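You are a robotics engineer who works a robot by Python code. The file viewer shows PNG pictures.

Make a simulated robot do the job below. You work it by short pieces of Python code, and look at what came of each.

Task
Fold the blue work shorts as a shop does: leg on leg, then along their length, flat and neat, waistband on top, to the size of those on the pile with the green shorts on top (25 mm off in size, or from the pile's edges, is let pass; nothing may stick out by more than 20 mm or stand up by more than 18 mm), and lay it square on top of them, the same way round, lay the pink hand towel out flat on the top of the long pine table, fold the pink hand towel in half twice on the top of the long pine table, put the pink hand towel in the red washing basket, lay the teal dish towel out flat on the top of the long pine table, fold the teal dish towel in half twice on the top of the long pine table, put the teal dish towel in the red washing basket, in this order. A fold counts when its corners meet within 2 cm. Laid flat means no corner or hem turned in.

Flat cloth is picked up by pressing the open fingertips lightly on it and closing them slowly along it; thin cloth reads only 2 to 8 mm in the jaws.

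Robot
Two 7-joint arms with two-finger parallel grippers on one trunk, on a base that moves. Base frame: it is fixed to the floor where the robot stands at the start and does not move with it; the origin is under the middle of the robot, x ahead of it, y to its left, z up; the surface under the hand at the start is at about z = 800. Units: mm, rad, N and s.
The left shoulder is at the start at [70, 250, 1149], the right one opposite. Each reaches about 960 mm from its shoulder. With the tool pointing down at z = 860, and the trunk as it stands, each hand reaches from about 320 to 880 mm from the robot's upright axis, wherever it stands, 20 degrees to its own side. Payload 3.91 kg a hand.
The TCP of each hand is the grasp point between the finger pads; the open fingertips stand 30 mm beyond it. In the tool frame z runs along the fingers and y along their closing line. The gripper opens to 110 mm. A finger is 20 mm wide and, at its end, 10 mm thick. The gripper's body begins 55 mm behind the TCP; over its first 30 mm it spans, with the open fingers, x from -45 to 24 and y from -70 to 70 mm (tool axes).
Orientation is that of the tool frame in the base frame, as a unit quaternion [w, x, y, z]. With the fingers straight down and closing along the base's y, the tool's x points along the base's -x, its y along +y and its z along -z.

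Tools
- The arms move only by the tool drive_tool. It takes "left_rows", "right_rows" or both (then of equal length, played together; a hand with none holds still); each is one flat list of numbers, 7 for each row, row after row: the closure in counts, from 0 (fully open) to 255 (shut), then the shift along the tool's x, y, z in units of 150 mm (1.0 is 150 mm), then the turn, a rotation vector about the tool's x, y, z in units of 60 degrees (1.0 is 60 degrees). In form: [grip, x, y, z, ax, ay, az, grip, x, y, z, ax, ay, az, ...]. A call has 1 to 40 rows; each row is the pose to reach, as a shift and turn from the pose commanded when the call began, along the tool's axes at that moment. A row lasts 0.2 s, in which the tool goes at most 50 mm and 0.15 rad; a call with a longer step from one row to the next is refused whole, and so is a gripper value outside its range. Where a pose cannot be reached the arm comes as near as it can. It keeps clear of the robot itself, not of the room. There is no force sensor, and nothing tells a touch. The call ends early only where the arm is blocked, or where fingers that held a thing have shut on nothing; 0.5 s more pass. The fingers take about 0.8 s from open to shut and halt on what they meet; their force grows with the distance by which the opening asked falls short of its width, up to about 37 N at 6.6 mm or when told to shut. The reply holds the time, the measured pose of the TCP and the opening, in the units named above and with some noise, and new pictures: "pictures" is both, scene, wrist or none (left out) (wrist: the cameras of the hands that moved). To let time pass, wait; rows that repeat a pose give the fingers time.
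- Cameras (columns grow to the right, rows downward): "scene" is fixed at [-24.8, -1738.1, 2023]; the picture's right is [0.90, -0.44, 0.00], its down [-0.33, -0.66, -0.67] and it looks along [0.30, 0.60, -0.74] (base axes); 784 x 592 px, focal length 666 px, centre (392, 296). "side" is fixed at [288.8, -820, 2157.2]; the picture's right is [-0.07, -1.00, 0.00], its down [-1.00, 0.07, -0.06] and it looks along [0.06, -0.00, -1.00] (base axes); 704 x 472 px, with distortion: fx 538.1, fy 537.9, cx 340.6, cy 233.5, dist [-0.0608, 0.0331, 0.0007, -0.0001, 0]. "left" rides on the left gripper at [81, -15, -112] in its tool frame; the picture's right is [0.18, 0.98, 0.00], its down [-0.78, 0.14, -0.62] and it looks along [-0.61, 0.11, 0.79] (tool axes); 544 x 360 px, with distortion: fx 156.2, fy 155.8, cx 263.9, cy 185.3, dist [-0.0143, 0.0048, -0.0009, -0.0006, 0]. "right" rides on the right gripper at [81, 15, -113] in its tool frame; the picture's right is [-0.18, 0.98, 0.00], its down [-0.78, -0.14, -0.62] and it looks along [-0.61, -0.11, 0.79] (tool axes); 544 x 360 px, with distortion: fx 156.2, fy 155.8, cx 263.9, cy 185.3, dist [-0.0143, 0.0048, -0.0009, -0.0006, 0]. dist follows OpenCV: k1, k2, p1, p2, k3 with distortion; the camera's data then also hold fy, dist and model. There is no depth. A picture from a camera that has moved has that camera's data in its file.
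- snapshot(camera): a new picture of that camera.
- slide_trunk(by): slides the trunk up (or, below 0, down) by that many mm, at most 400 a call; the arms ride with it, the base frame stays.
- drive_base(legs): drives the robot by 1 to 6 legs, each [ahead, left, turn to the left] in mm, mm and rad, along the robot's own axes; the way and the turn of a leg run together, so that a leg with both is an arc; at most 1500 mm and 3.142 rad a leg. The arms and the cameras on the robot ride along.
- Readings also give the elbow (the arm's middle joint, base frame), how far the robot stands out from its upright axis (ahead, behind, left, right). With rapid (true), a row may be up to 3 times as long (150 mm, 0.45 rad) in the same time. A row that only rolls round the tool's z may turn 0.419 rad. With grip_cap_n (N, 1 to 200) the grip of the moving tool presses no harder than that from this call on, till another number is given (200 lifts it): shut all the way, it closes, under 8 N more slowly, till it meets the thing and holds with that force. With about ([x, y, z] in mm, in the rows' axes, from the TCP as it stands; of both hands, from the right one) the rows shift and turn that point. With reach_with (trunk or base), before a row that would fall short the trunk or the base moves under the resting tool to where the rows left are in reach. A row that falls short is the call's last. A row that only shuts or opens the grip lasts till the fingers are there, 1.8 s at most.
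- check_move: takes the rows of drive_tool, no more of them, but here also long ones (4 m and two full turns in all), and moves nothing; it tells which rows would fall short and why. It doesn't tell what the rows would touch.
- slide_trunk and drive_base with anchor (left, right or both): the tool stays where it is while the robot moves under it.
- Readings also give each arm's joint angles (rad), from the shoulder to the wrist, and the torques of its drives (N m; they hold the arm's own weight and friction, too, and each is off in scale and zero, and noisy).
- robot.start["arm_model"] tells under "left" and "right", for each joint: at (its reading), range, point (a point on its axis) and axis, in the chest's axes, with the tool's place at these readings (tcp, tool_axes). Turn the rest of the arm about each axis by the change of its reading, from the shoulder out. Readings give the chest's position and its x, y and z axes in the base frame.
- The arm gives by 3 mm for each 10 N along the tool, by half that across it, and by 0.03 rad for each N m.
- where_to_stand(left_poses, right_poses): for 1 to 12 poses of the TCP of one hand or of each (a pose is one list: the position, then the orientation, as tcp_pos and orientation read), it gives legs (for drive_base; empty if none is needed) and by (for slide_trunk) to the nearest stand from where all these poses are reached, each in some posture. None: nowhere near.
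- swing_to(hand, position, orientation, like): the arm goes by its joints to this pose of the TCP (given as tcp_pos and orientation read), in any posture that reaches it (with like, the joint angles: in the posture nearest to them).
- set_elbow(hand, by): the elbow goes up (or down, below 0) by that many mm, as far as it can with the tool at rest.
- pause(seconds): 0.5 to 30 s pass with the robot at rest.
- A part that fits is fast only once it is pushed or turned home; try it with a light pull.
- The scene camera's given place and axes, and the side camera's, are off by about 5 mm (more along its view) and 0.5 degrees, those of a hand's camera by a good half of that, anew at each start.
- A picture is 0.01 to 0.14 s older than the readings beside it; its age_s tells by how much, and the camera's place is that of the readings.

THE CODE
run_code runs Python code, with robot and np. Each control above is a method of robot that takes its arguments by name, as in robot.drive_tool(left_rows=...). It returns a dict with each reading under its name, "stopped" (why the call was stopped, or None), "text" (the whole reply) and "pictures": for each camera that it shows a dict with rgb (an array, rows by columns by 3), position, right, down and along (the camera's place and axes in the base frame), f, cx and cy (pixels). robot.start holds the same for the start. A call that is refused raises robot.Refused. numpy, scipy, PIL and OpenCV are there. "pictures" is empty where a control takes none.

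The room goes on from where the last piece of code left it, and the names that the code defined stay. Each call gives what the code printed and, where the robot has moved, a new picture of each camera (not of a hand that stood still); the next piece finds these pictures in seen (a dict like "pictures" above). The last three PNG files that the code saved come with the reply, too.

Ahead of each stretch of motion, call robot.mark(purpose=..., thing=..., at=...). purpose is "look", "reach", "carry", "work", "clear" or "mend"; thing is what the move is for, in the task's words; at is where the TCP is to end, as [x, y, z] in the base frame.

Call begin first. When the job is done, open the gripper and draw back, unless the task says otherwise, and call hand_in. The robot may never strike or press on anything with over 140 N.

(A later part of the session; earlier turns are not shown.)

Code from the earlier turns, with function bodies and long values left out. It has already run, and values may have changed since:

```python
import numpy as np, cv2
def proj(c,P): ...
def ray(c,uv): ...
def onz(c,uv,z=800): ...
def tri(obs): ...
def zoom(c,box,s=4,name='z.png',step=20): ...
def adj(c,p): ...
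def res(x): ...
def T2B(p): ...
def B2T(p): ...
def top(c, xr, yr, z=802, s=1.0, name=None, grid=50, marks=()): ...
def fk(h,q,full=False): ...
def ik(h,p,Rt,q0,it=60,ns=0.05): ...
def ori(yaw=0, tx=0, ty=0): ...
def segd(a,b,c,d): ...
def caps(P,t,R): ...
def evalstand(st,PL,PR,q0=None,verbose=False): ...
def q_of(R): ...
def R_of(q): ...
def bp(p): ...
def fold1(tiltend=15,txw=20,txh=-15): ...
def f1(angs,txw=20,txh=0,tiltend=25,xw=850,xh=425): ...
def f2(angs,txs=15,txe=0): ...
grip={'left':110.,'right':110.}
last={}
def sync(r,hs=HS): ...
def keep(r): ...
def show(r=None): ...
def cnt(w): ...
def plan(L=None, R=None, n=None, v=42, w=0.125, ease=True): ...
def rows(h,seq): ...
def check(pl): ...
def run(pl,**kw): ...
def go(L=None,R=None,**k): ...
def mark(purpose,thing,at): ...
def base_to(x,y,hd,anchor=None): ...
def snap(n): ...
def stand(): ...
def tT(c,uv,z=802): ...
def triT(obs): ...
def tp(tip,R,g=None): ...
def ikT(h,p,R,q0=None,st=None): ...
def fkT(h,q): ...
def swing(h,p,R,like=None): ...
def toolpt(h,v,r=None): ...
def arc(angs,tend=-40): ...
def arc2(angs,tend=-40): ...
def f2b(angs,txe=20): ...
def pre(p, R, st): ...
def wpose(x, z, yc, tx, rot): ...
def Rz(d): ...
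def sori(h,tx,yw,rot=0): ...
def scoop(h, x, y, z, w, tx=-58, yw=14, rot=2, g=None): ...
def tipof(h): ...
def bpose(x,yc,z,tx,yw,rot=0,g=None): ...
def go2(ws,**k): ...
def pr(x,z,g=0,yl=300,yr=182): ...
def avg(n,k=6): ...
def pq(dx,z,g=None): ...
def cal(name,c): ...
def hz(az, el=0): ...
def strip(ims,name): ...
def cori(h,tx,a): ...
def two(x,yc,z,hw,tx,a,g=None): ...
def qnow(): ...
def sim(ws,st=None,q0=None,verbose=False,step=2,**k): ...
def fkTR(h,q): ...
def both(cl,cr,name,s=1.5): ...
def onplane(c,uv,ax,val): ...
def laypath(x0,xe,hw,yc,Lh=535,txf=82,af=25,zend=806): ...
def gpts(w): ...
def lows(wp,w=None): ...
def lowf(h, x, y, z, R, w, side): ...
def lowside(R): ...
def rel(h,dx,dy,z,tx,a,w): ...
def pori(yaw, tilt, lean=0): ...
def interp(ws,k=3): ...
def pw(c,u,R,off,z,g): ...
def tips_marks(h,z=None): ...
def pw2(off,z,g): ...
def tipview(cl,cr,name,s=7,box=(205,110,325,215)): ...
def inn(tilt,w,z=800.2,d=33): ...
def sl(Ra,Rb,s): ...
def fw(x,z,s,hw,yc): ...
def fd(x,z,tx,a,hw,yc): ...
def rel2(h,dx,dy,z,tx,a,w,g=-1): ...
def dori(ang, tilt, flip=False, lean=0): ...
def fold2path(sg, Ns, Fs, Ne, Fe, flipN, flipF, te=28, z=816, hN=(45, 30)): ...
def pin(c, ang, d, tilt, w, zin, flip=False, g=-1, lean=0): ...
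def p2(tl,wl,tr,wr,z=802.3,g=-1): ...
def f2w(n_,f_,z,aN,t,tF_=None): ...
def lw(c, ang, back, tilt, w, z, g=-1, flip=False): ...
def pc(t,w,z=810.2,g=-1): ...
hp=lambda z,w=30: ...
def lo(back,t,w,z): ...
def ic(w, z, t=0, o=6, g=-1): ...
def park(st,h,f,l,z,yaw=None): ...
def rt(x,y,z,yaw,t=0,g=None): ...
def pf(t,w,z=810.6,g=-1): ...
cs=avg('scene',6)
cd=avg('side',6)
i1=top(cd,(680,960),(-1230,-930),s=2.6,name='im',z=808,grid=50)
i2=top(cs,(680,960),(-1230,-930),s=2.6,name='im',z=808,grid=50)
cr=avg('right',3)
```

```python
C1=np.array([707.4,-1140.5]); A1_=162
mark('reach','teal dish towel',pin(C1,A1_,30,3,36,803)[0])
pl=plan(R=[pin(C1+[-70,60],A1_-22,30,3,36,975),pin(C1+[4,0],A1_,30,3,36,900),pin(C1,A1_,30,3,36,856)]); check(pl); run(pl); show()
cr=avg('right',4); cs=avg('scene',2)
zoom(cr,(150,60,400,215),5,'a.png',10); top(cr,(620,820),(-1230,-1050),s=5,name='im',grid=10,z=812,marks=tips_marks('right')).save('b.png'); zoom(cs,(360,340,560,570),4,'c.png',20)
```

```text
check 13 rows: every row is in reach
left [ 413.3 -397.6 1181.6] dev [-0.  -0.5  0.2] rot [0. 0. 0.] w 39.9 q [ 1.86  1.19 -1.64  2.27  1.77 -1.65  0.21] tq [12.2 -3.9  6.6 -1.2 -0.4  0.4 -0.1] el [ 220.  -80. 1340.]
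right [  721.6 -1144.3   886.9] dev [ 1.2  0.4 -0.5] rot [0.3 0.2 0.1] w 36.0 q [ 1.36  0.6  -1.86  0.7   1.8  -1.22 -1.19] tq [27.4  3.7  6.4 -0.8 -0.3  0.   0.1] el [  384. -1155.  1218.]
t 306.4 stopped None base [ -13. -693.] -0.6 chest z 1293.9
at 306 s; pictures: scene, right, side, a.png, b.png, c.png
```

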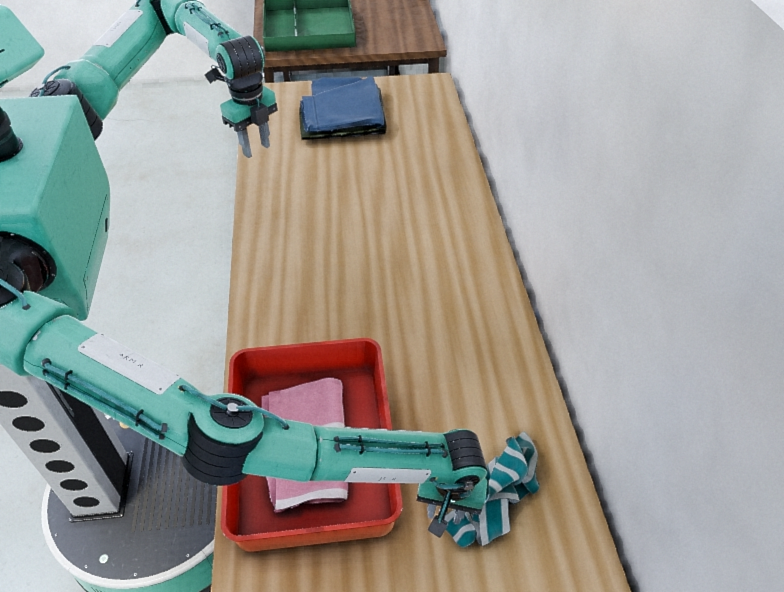

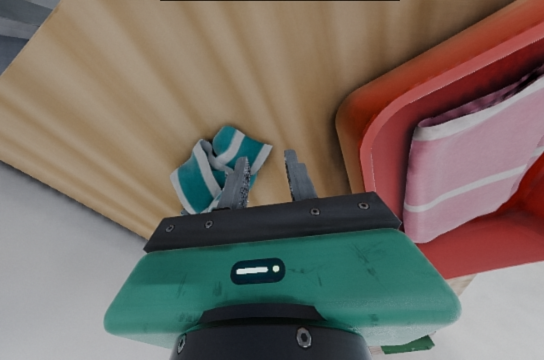

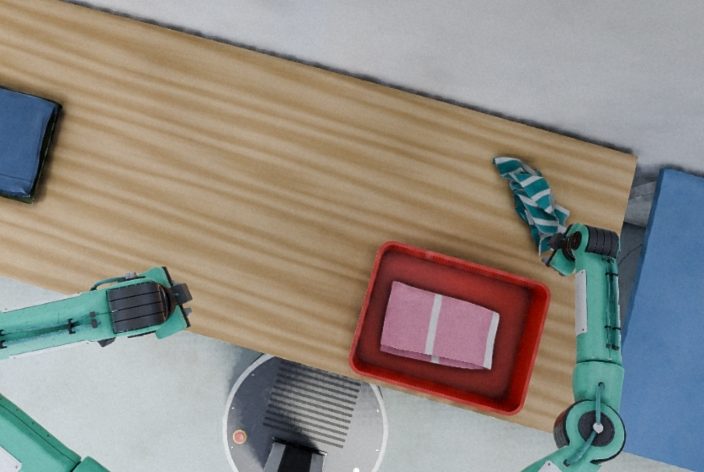

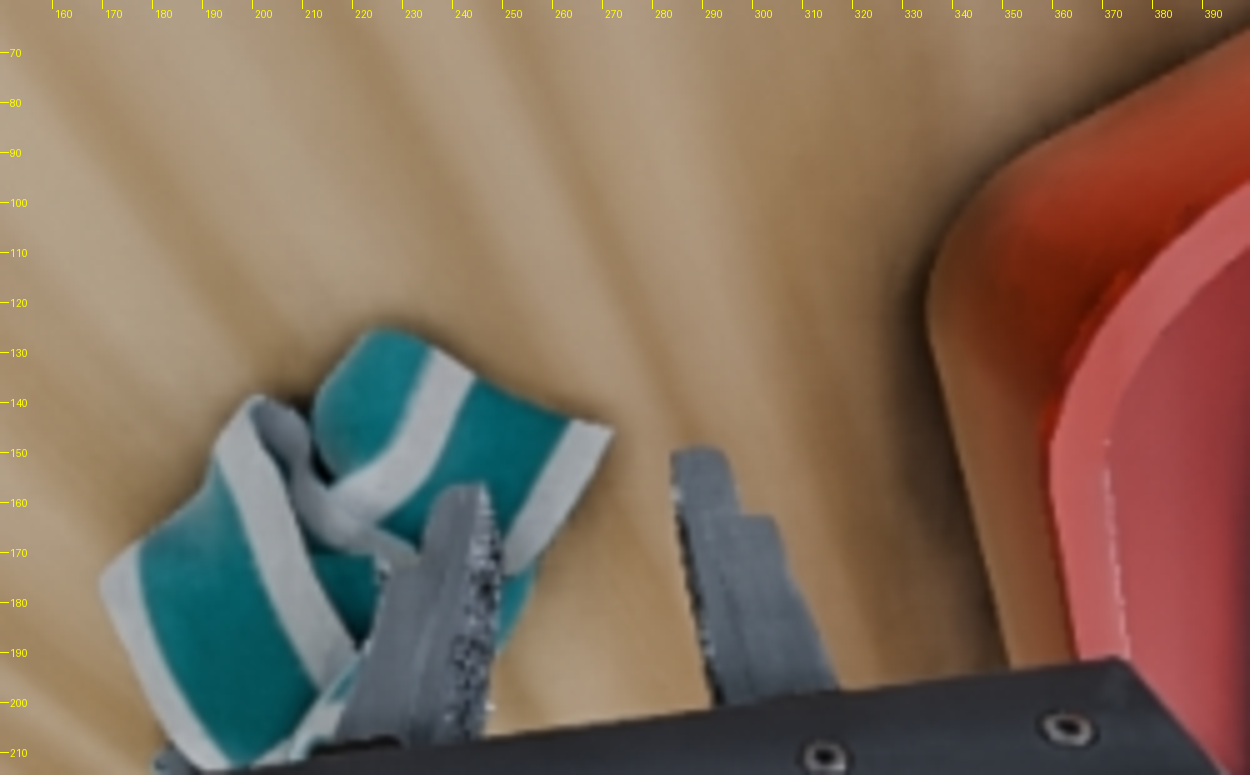

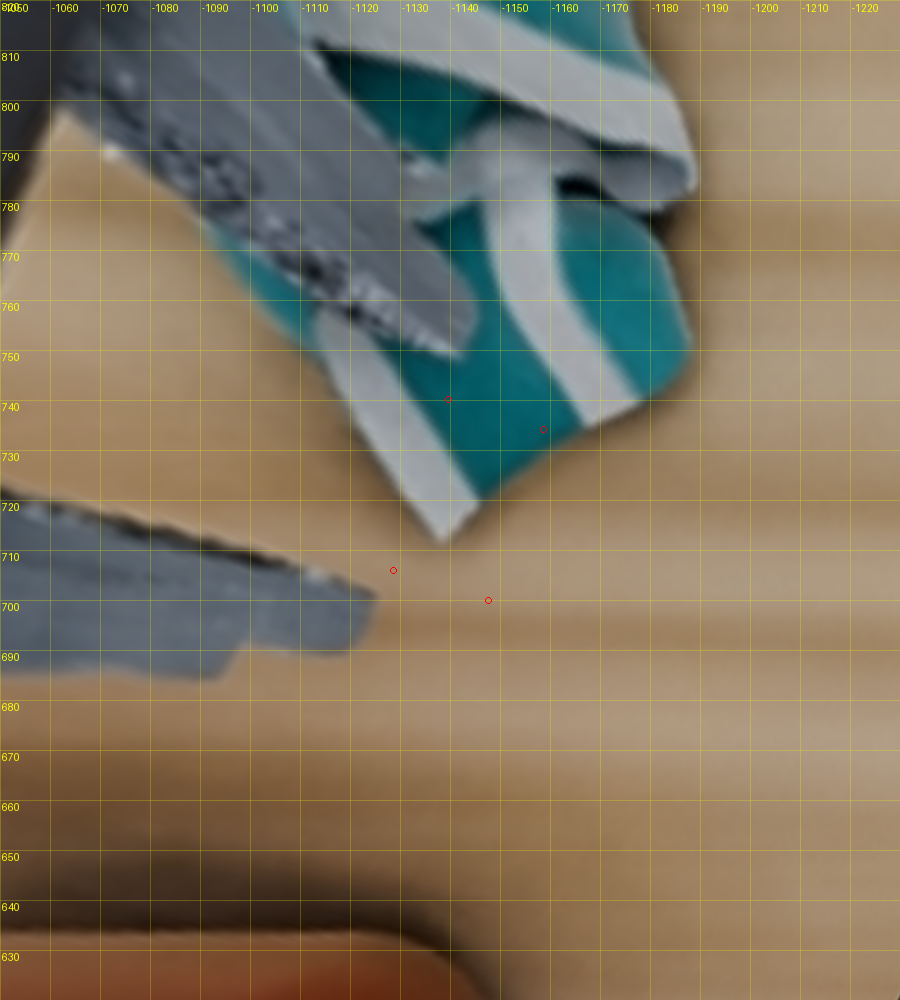

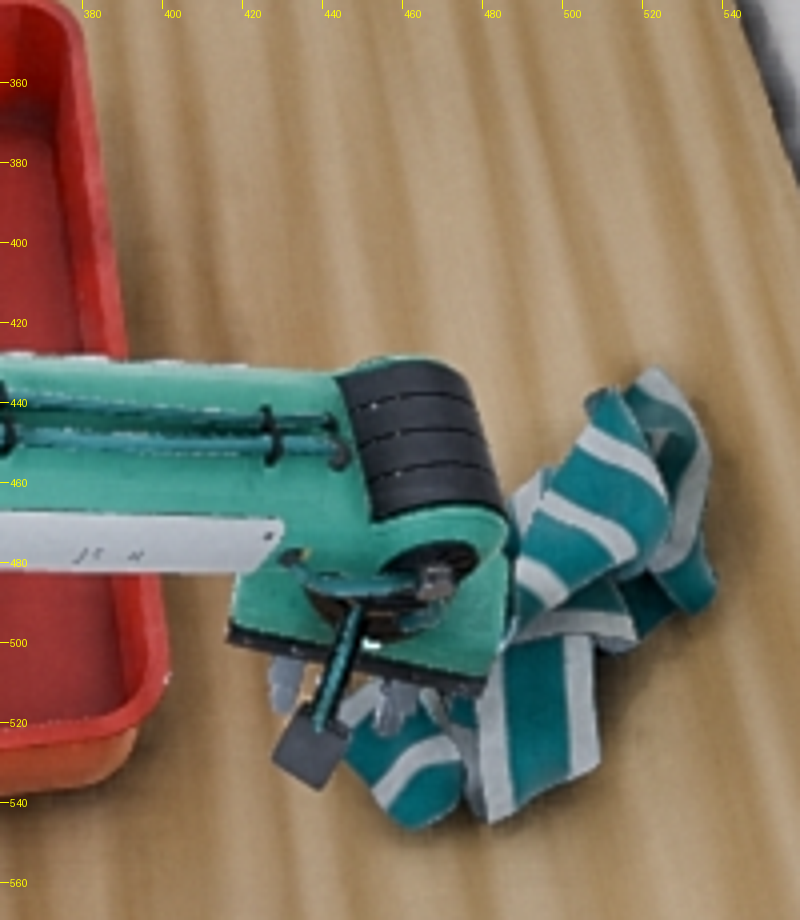

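```python
C1=np.array([711,-1139.]); A1_=167
def pt(t,w,z=802.5,g=-1): return pin(C1,A1_,29,t,w,z,g=g)
go(R=[pt(1,36,801.5)],n=[4]); show()
cr=avg('right',2); zoom(cr,(190,100,340,215),6,'a.png',10)
go(R=[pt(1,27,801.5),pt(6,21,801.5),pt(10,16,801.5)],n=[1.5,1.5,1.5],grip_cap_n=14); show()
cr=avg('right',3); zoom(cr,(190,100,340,215),6,'b.png',10)
```

```text
left [ 413.2 -397.4 1181.6] dev [-0.2 -0.4  0.2] rot [0. 0. 0.] w 39.9 q [ 1.86  1.19 -1.64  2.27  1.77 -1.65  0.21] tq [12.2 -3.5  6.4 -1.6 -0.6  0.4 -0.1] el [ 220.  -80. 1340.]
right [  723.6 -1141.7   832.3] dev [ 1.4 -0.1  0.3] rot [ 0.2  0.  -0.1] w 36.0 q [ 1.27  0.53 -1.87  0.57  1.83 -1.13 -1.33] tq [24.8  3.9  4.8 -1.1 -0.3  0.   0. ] el [  390. -1131.  1185.]
t 307.6 stopped None base [ -13. -693.] -0.6 chest z 1294.7
left [ 413.1 -397.6 1181.7] dev [-0.2 -0.5  0.3] rot [0. 0. 0.] w 39.9 q [ 1.86  1.19 -1.64  2.27  1.77 -1.65  0.21] tq [12.2 -3.7  6.3 -1.8 -0.6  0.3 -0.1] el [ 220.  -80. 1340.]
right [  733.  -1143.3   833.4] dev [-3.7  1.6 -0.8] rot [-1.  -4.9  0.1] w 21.3 q [ 1.21  0.28 -1.88  0.04  1.97 -1.29 -1.61] tq [25.8  3.6  1.6 -1.8 -0.2 -0.1  0. ] el [  413. -1039.  1150.]
t 309.0 stopped None base [ -13. -693.] -0.6 chest z 1294.0
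at 309 s; pictures: scene, right, side, a.png, b.png
```

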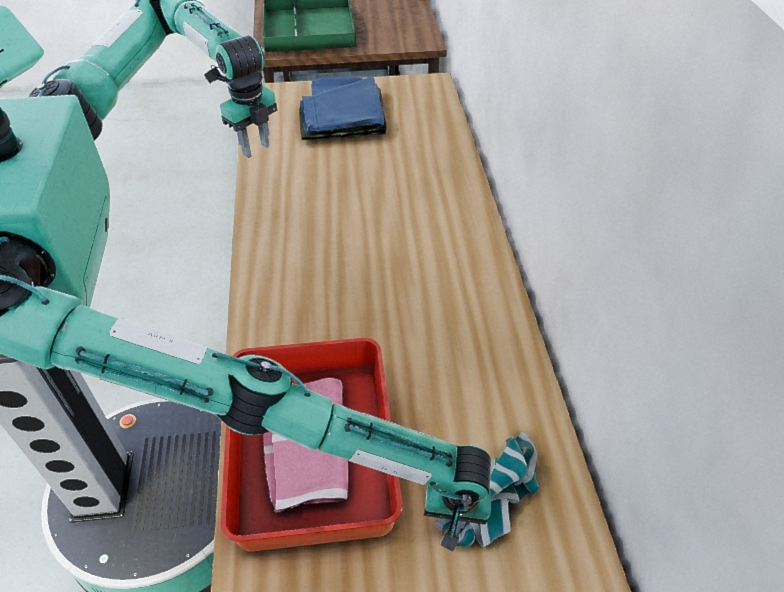

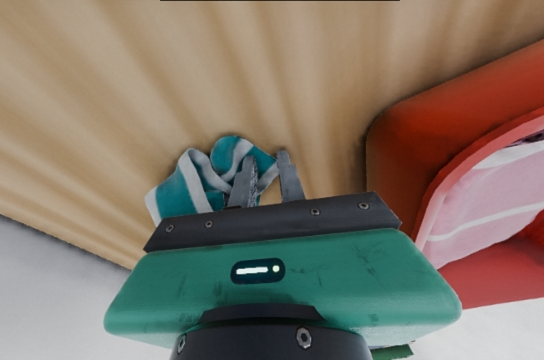

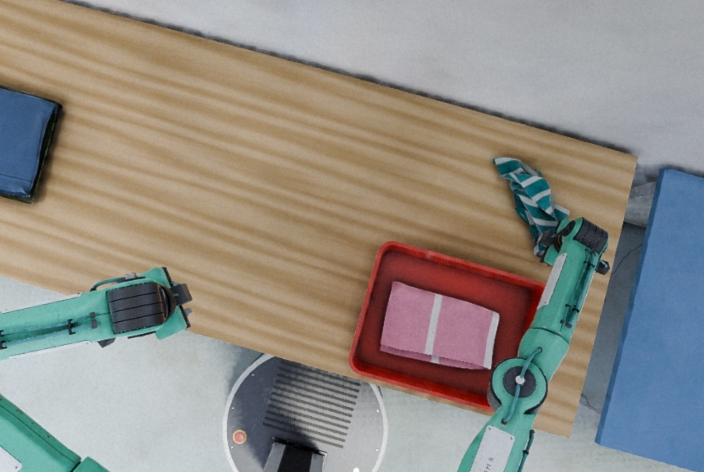

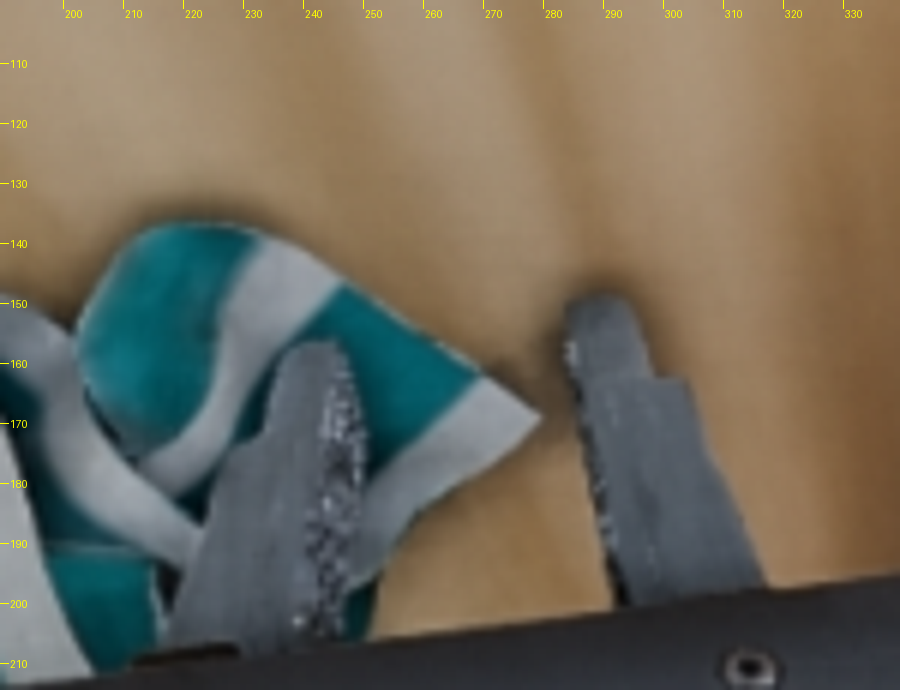

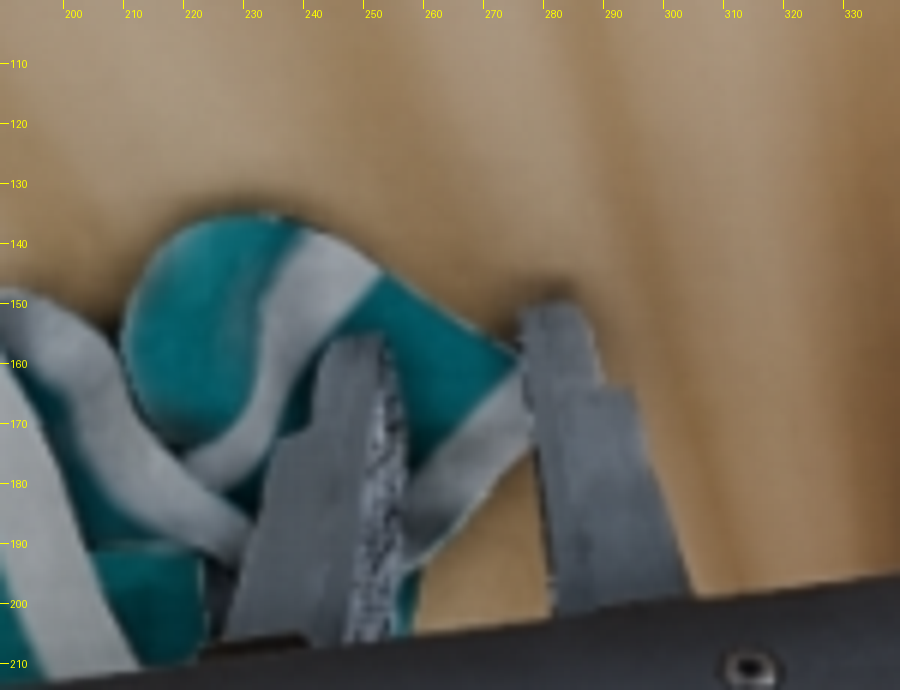

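```python
sync(last); grip['right']=21.3
mark('mend','teal dish towel',pt(-1,36,799.5)[0])
go(R=[pt(1,37,807)],n=[3])
base_to(60,-693,0,anchor='right')
go(R=[pt(-1.5,37,799.3)],n=[2]); show()
cr=avg('right',2); zoom(cr,(190,100,340,215),6,'a.png',10)
```

```text
left [ 480.1 -393.1 1181.7] dev [ 0.2  0.6 -0.4] rot [-0.1  0.   0. ] w 39.9 q [ 1.86  1.19 -1.64  2.26  1.77 -1.65  0.21] tq [12.4 -4.6  6.2 -1.7 -0.6  0.4 -0.1] el [ 285.  -79. 1340.]
right [  720.7 -1140.9   830.6] dev [0.2 0.3 1.8] rot [ 0.2 -0.1  0.2] w 36.8 q [ 1.34  0.8  -1.96  1.11  1.67 -0.97 -1.03] tq [20.1  3.7  6.5 -0.3 -0.4  0.2  0. ] el [  409. -1216.  1220.]
t 313.7 stopped None base [  56. -690.] 0.3 chest z 1293.9
at 314 s; pictures: scene, right, left, side, a.png
```

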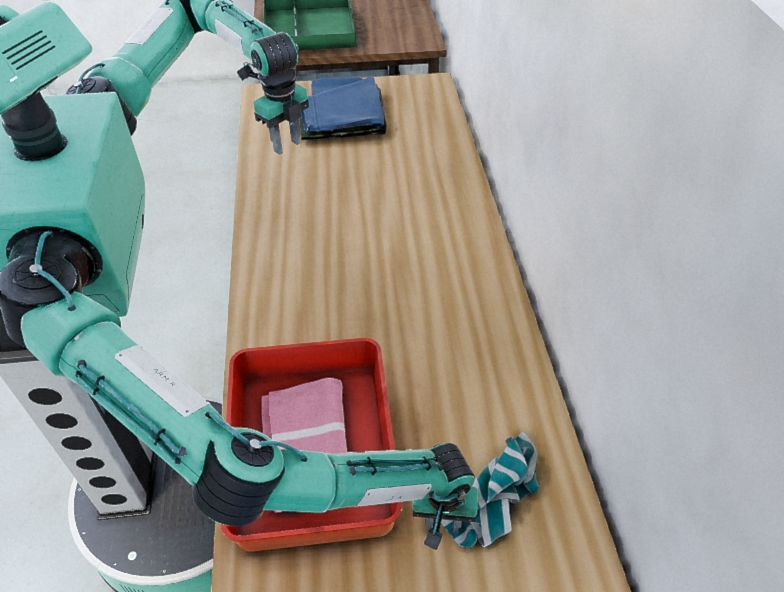

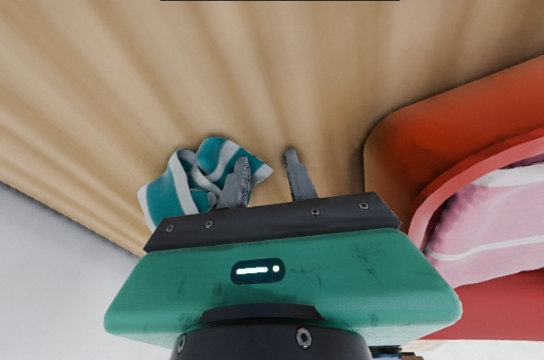

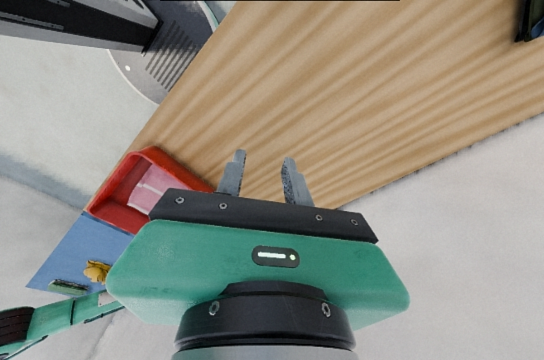

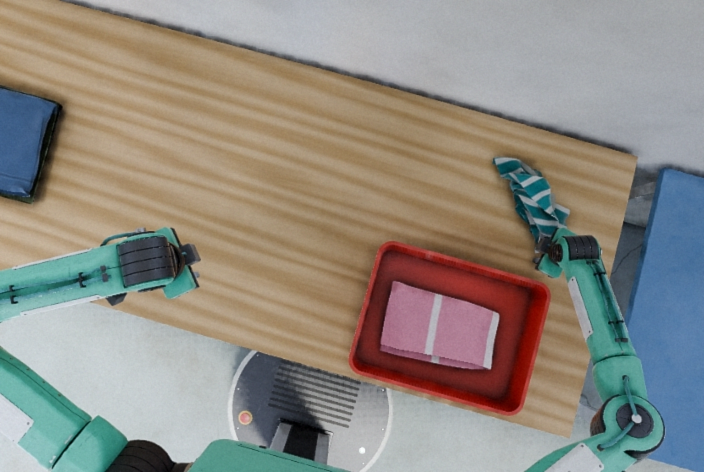

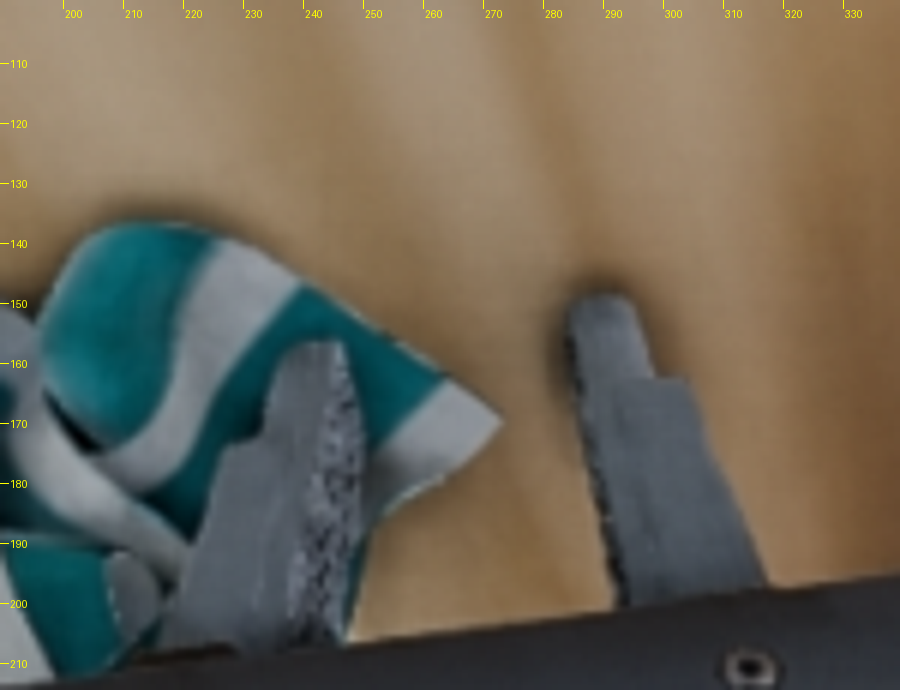

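```python
go(R=[pt(-1.5,20,799.3),pt(4,16,799.4),pt(13,13,799.5)],n=[2.5,1.5,2],grip_cap_n=14); show()
cr=avg('right',3); zoom(cr,(210,120,320,215),8,'b.png',10)
```

```text
left [ 481.  -392.7 1181.3] dev [ 1.   1.  -0.8] rot [0.  0.1 0. ] w 39.9 q [ 1.86  1.19 -1.64  2.26  1.77 -1.65  0.21] tq [13.2 -3.3  6.8 -1.2 -0.4  0.4 -0.1] el [ 285.  -79. 1340.]
right [  741.6 -1144.7   834.4] dev [2.  0.9 2. ] rot [-0.  -0.1  0. ] w 12.9 q [ 1.28  0.61 -1.88  0.68  1.86 -1.3  -1.31] tq [21.8  3.8  4.4  0.2 -0.1 -0.1  0.1] el [  450. -1154.  1191.]
t 315.4 stopped None base [  56. -691.] 0.3 chest z 1293.8
at 315 s; pictures: scene, right, side, b.png
```

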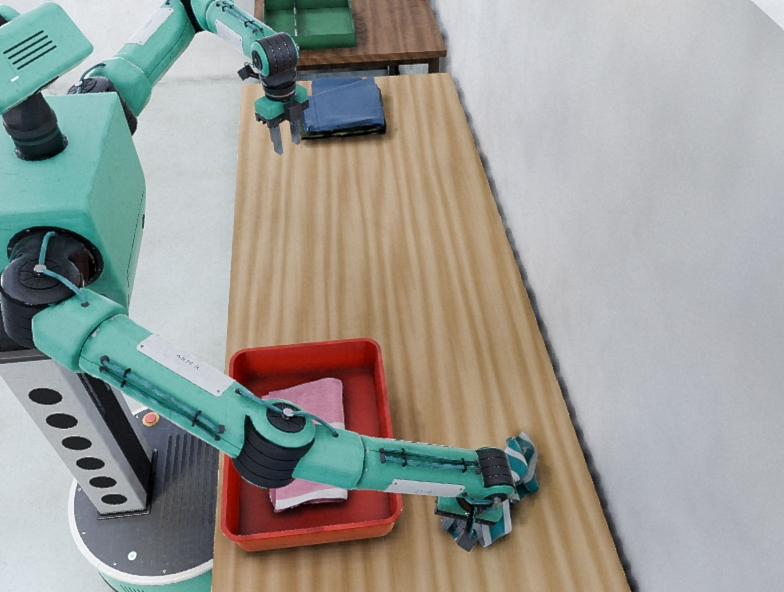

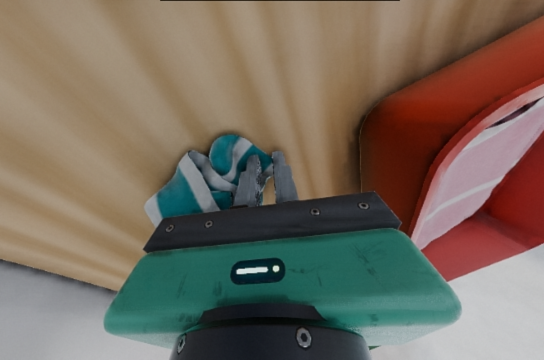

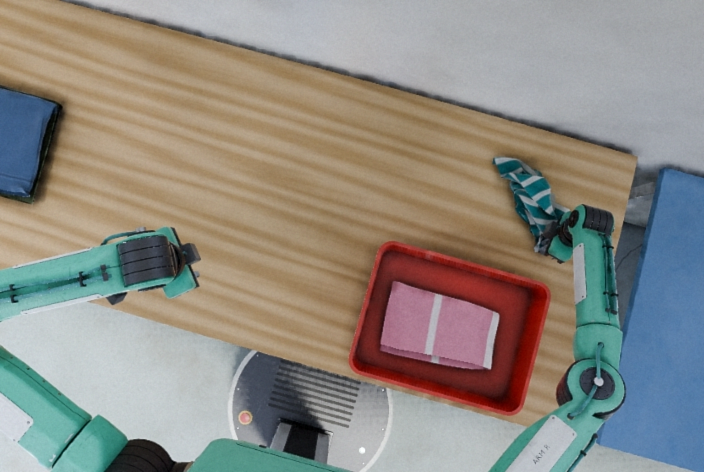

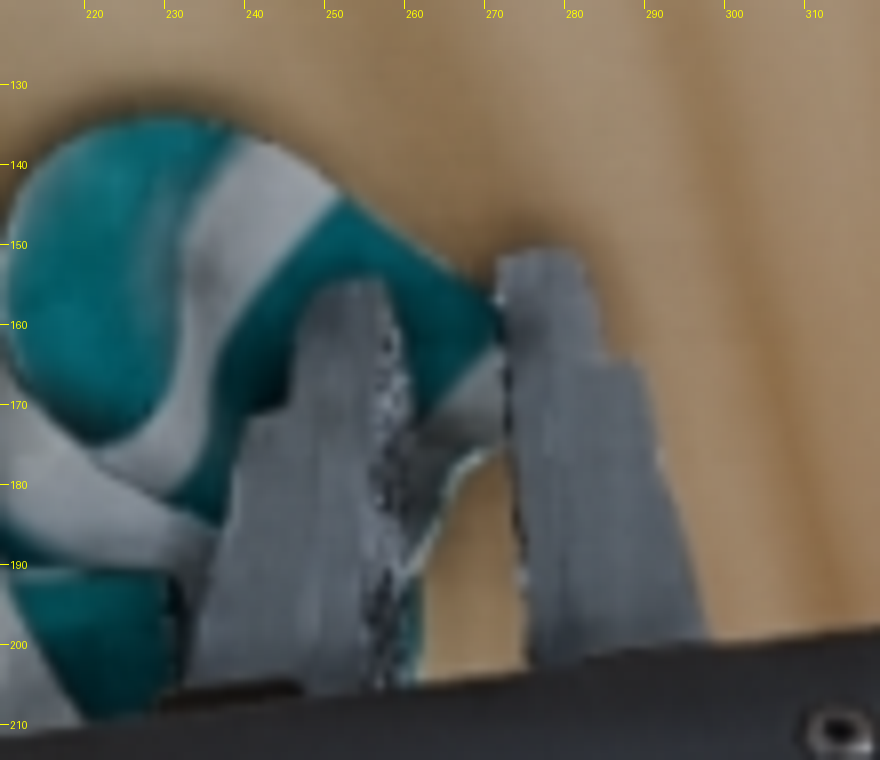

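```python
go(R=[pt(6,24,812),pin((728,-1131),128,22,0,38,836)],n=[2,5]); show()
cr=avg('right',4); cs=avg('scene',4); cd=avg('side',3)
zoom(cr,(200,110,330,215),8,'a.png',10); zoom(cs,(420,480,510,560),10,'b.png',10); zoom(cd,(515,220,585,280),12,'c.png',10)
```

```text
left [ 480.9 -393.3 1181.5] dev [ 1.   0.5 -0.6] rot [0.  0.1 0. ] w 39.9 q [ 1.86  1.19 -1.64  2.26  1.77 -1.65  0.21] tq [12.9 -3.4  6.6 -1.1 -0.5  0.3 -0.1] el [ 285.  -79. 1340.]
right [  730.5 -1132.9   865.4] dev [ 0.6  0.5 -0.6] rot [-0.   0.3  0.2] w 38.1 q [ 1.42  0.79 -2.    1.12  1.72 -1.04 -0.35] tq [22.9  2.5  7.7  0.  -0.2 -0.   0. ] el [  416. -1214.  1242.]
t 317.6 stopped None base [  56. -690.] 0.3 chest z 1293.9
at 318 s; pictures: scene, right, side, a.png, b.png, c.png
```

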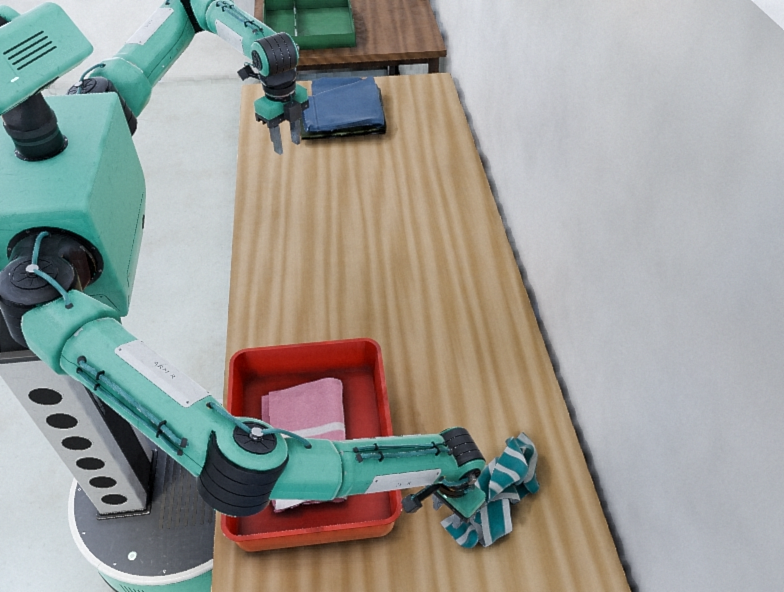

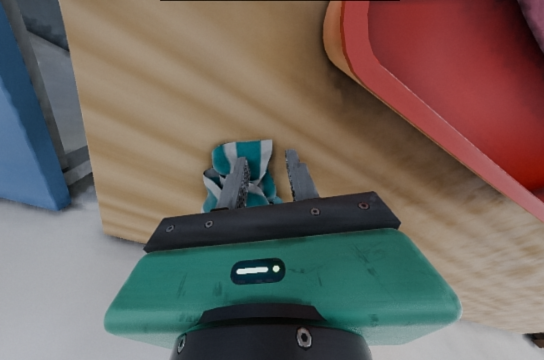

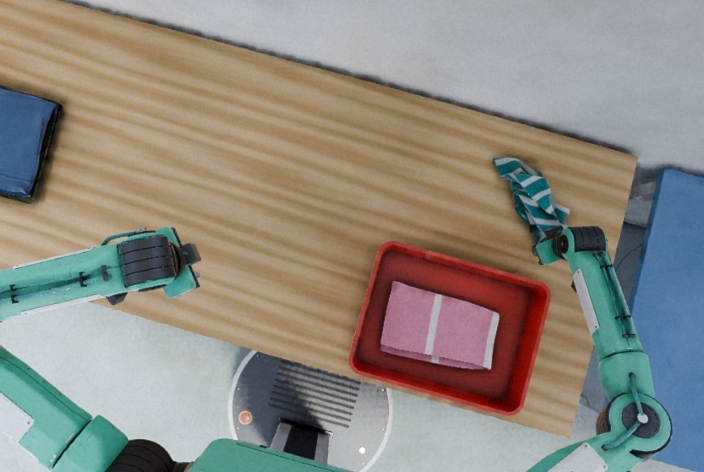

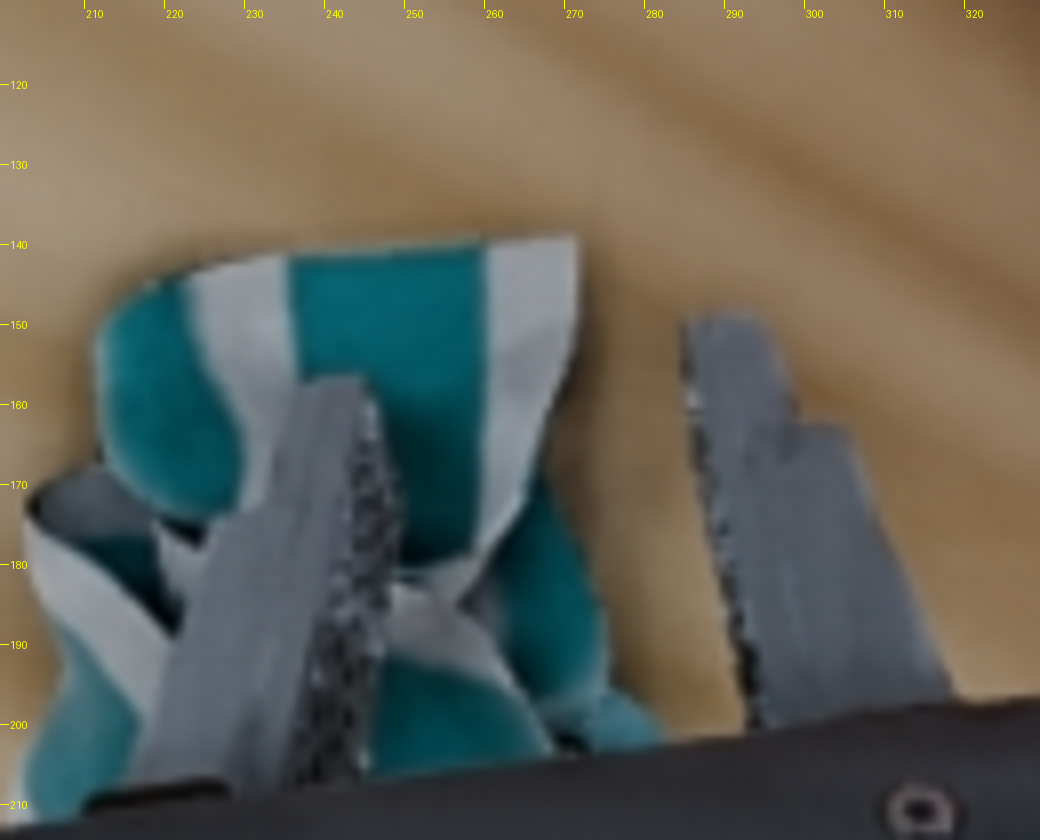

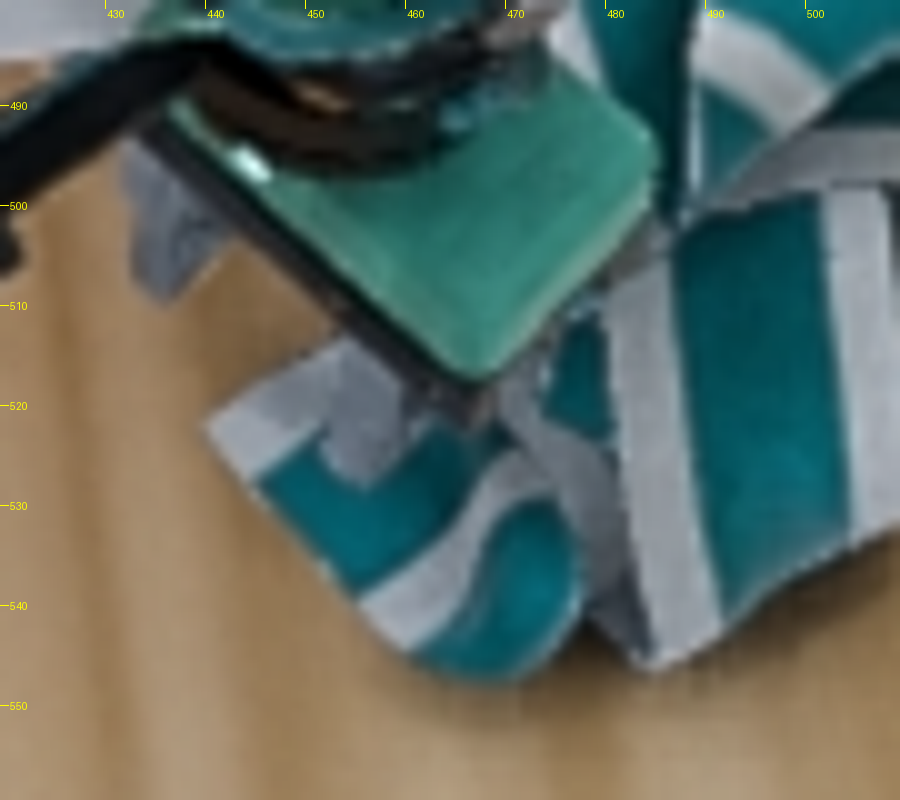

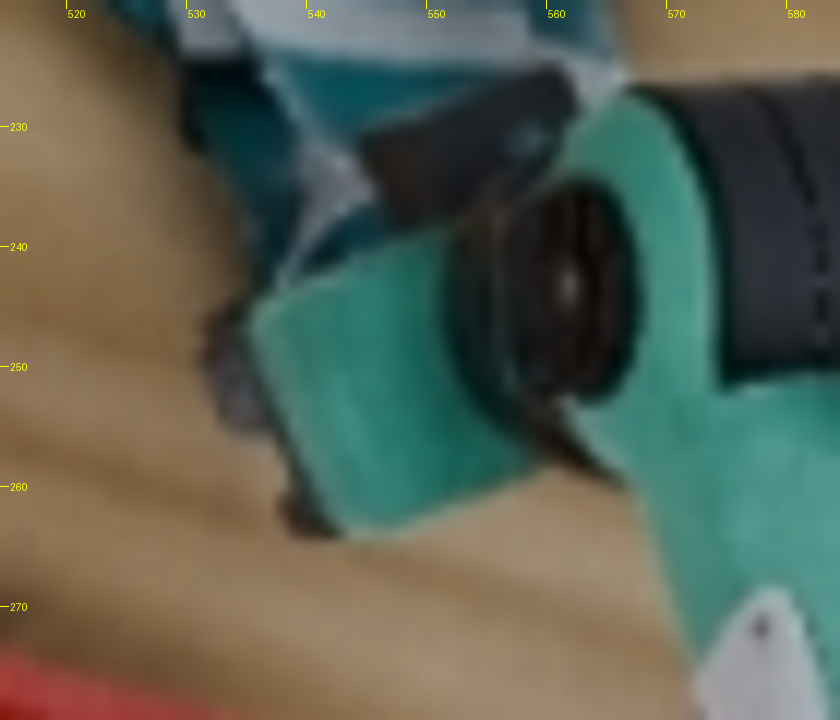

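```python
for nm,a,b in(('tip',(440,522),(271.7,138.8)),('stripe in',(445,528),(260.2,140.2)),('s2',(455.5,539.5),(235.5,141.7)),('s2b',(460.5,544.5),(223,144))):
    print(nm,triT([(cs,a),(cr,b)]))
# white edge: intersect the two sight planes
def planeN(c,a,b): 
    n=np.cross(ray(c,a),ray(c,b)); return n/np.linalg.norm(n)
n1=planeN(cs,(440,522),(453,513.5))
for uv in((271.5,146),(271,153),(268.5,160),(266.5,167),(265,172)):
    d=ray(cr,uv); o=np.array(cr['position']); t=(np.array(cs['position'])-o)@n1/(d@n1); print(uv,B2T(o+d*t).round(1), tT(cr,uv,805).round(1))
print(B2T(cr['position']).round())
top(cr,(690,790),(-1190,-1090),s=8,name='im',grid=10,z=808,marks=tips_marks('right')).save('a.png')
```

```text
tip (array([  717.4, -1132.9,   796.5]), [array([ 0.3, -0.3]), array([-0.2, -0.7])])
stripe in (array([  725.5, -1144.4,   794.8]), [array([ 0.5, -0.6]), array([-0.3, -1.2])])
s2 (array([  740.4, -1169.9,   797.4]), [array([ 0.4, -0.4]), array([-0.2, -0.9])])
s2b (array([  747.3, -1182.2,   802.9]), [array([ 0.5, -0.5]), array([-0.3, -1.2])])
(271.5, 146) [  727.5 -1127.    793. ] [  723.1 -1130.    805. ]
(271, 153) [  736.  -1122.9   793.2] [  731.2 -1126.1   805. ]
(268.5, 160) [  741.8 -1123.7   803.2] [  741.  -1124.2   805. ]
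(266.5, 167) [  748.2 -1123.2   810.6] [  751.1 -1121.5   805. ]
(265, 172) [  752.5 -1123.    816. ] [  758.8 -1119.6   805. ]
[  660. -1173.   979.]
at 318 s; pictures: a.png
```

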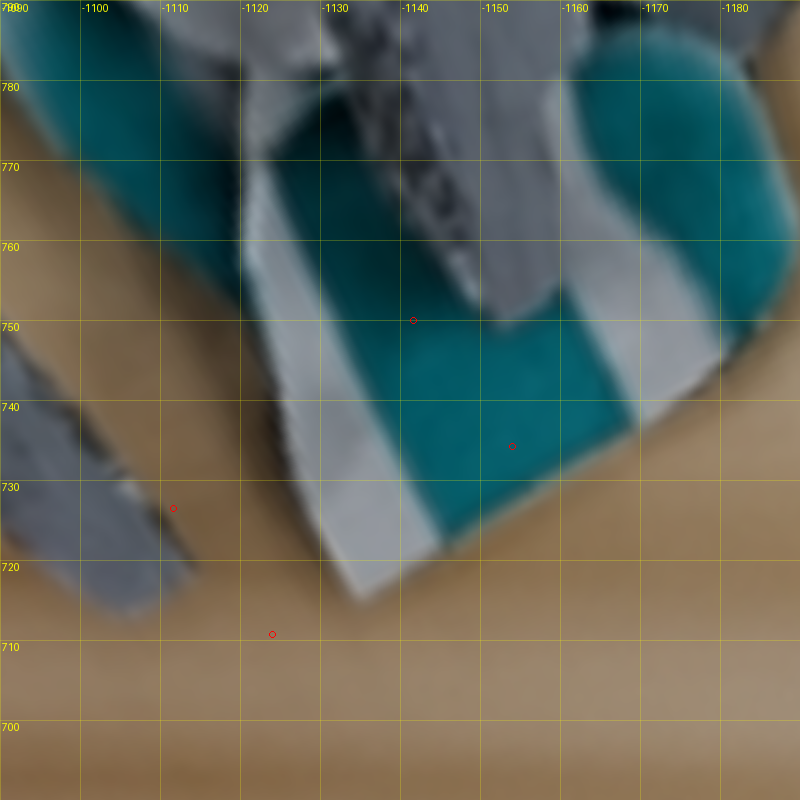

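```python
C2=np.array([838,-1180.]); A2_=-28
mark('reach','teal dish towel',pin(C2,A2_,24,8,36,822,True)[0])
pl=plan(R=[pin((790,-1160),-42,24,6,36,882,True),pin(C2,A2_,24,8,36,868,True)]); check(pl); run(pl); show()
cr=avg('right',4); cs=avg('scene',4); cd=avg('side',3)
zoom(cr,(200,100,340,215),8,'a.png',10); zoom(cs,(455,480,545,560),10,'b.png',10); zoom(cd,(535,185,605,245),12,'c.png',10)
```

```text
check 6 rows: every row is in reach
left [ 481.3 -393.1 1181.3] dev [ 1.3  0.7 -0.8] rot [0.  0.1 0. ] w 39.9 q [ 1.86  1.19 -1.64  2.27  1.77 -1.65  0.21] tq [13.3 -3.2  6.5 -0.9 -0.3  0.3 -0.1] el [ 284.  -79. 1340.]
right [  830.3 -1174.2   899.7] dev [ 1.4  1.  -1.9] rot [0.1 0.2 0.1] w 35.0 q [ 1.39  0.61 -1.91  0.68  1.76 -1.06 -1.01] tq [26.8  3.2  6.  -1.  -0.4  0.1  0.1] el [  458. -1157.  1227.]
t 319.3 stopped None base [  56. -690.] 0.3 chest z 1293.7
at 319 s; pictures: scene, right, side, a.png, b.png, c.png
```

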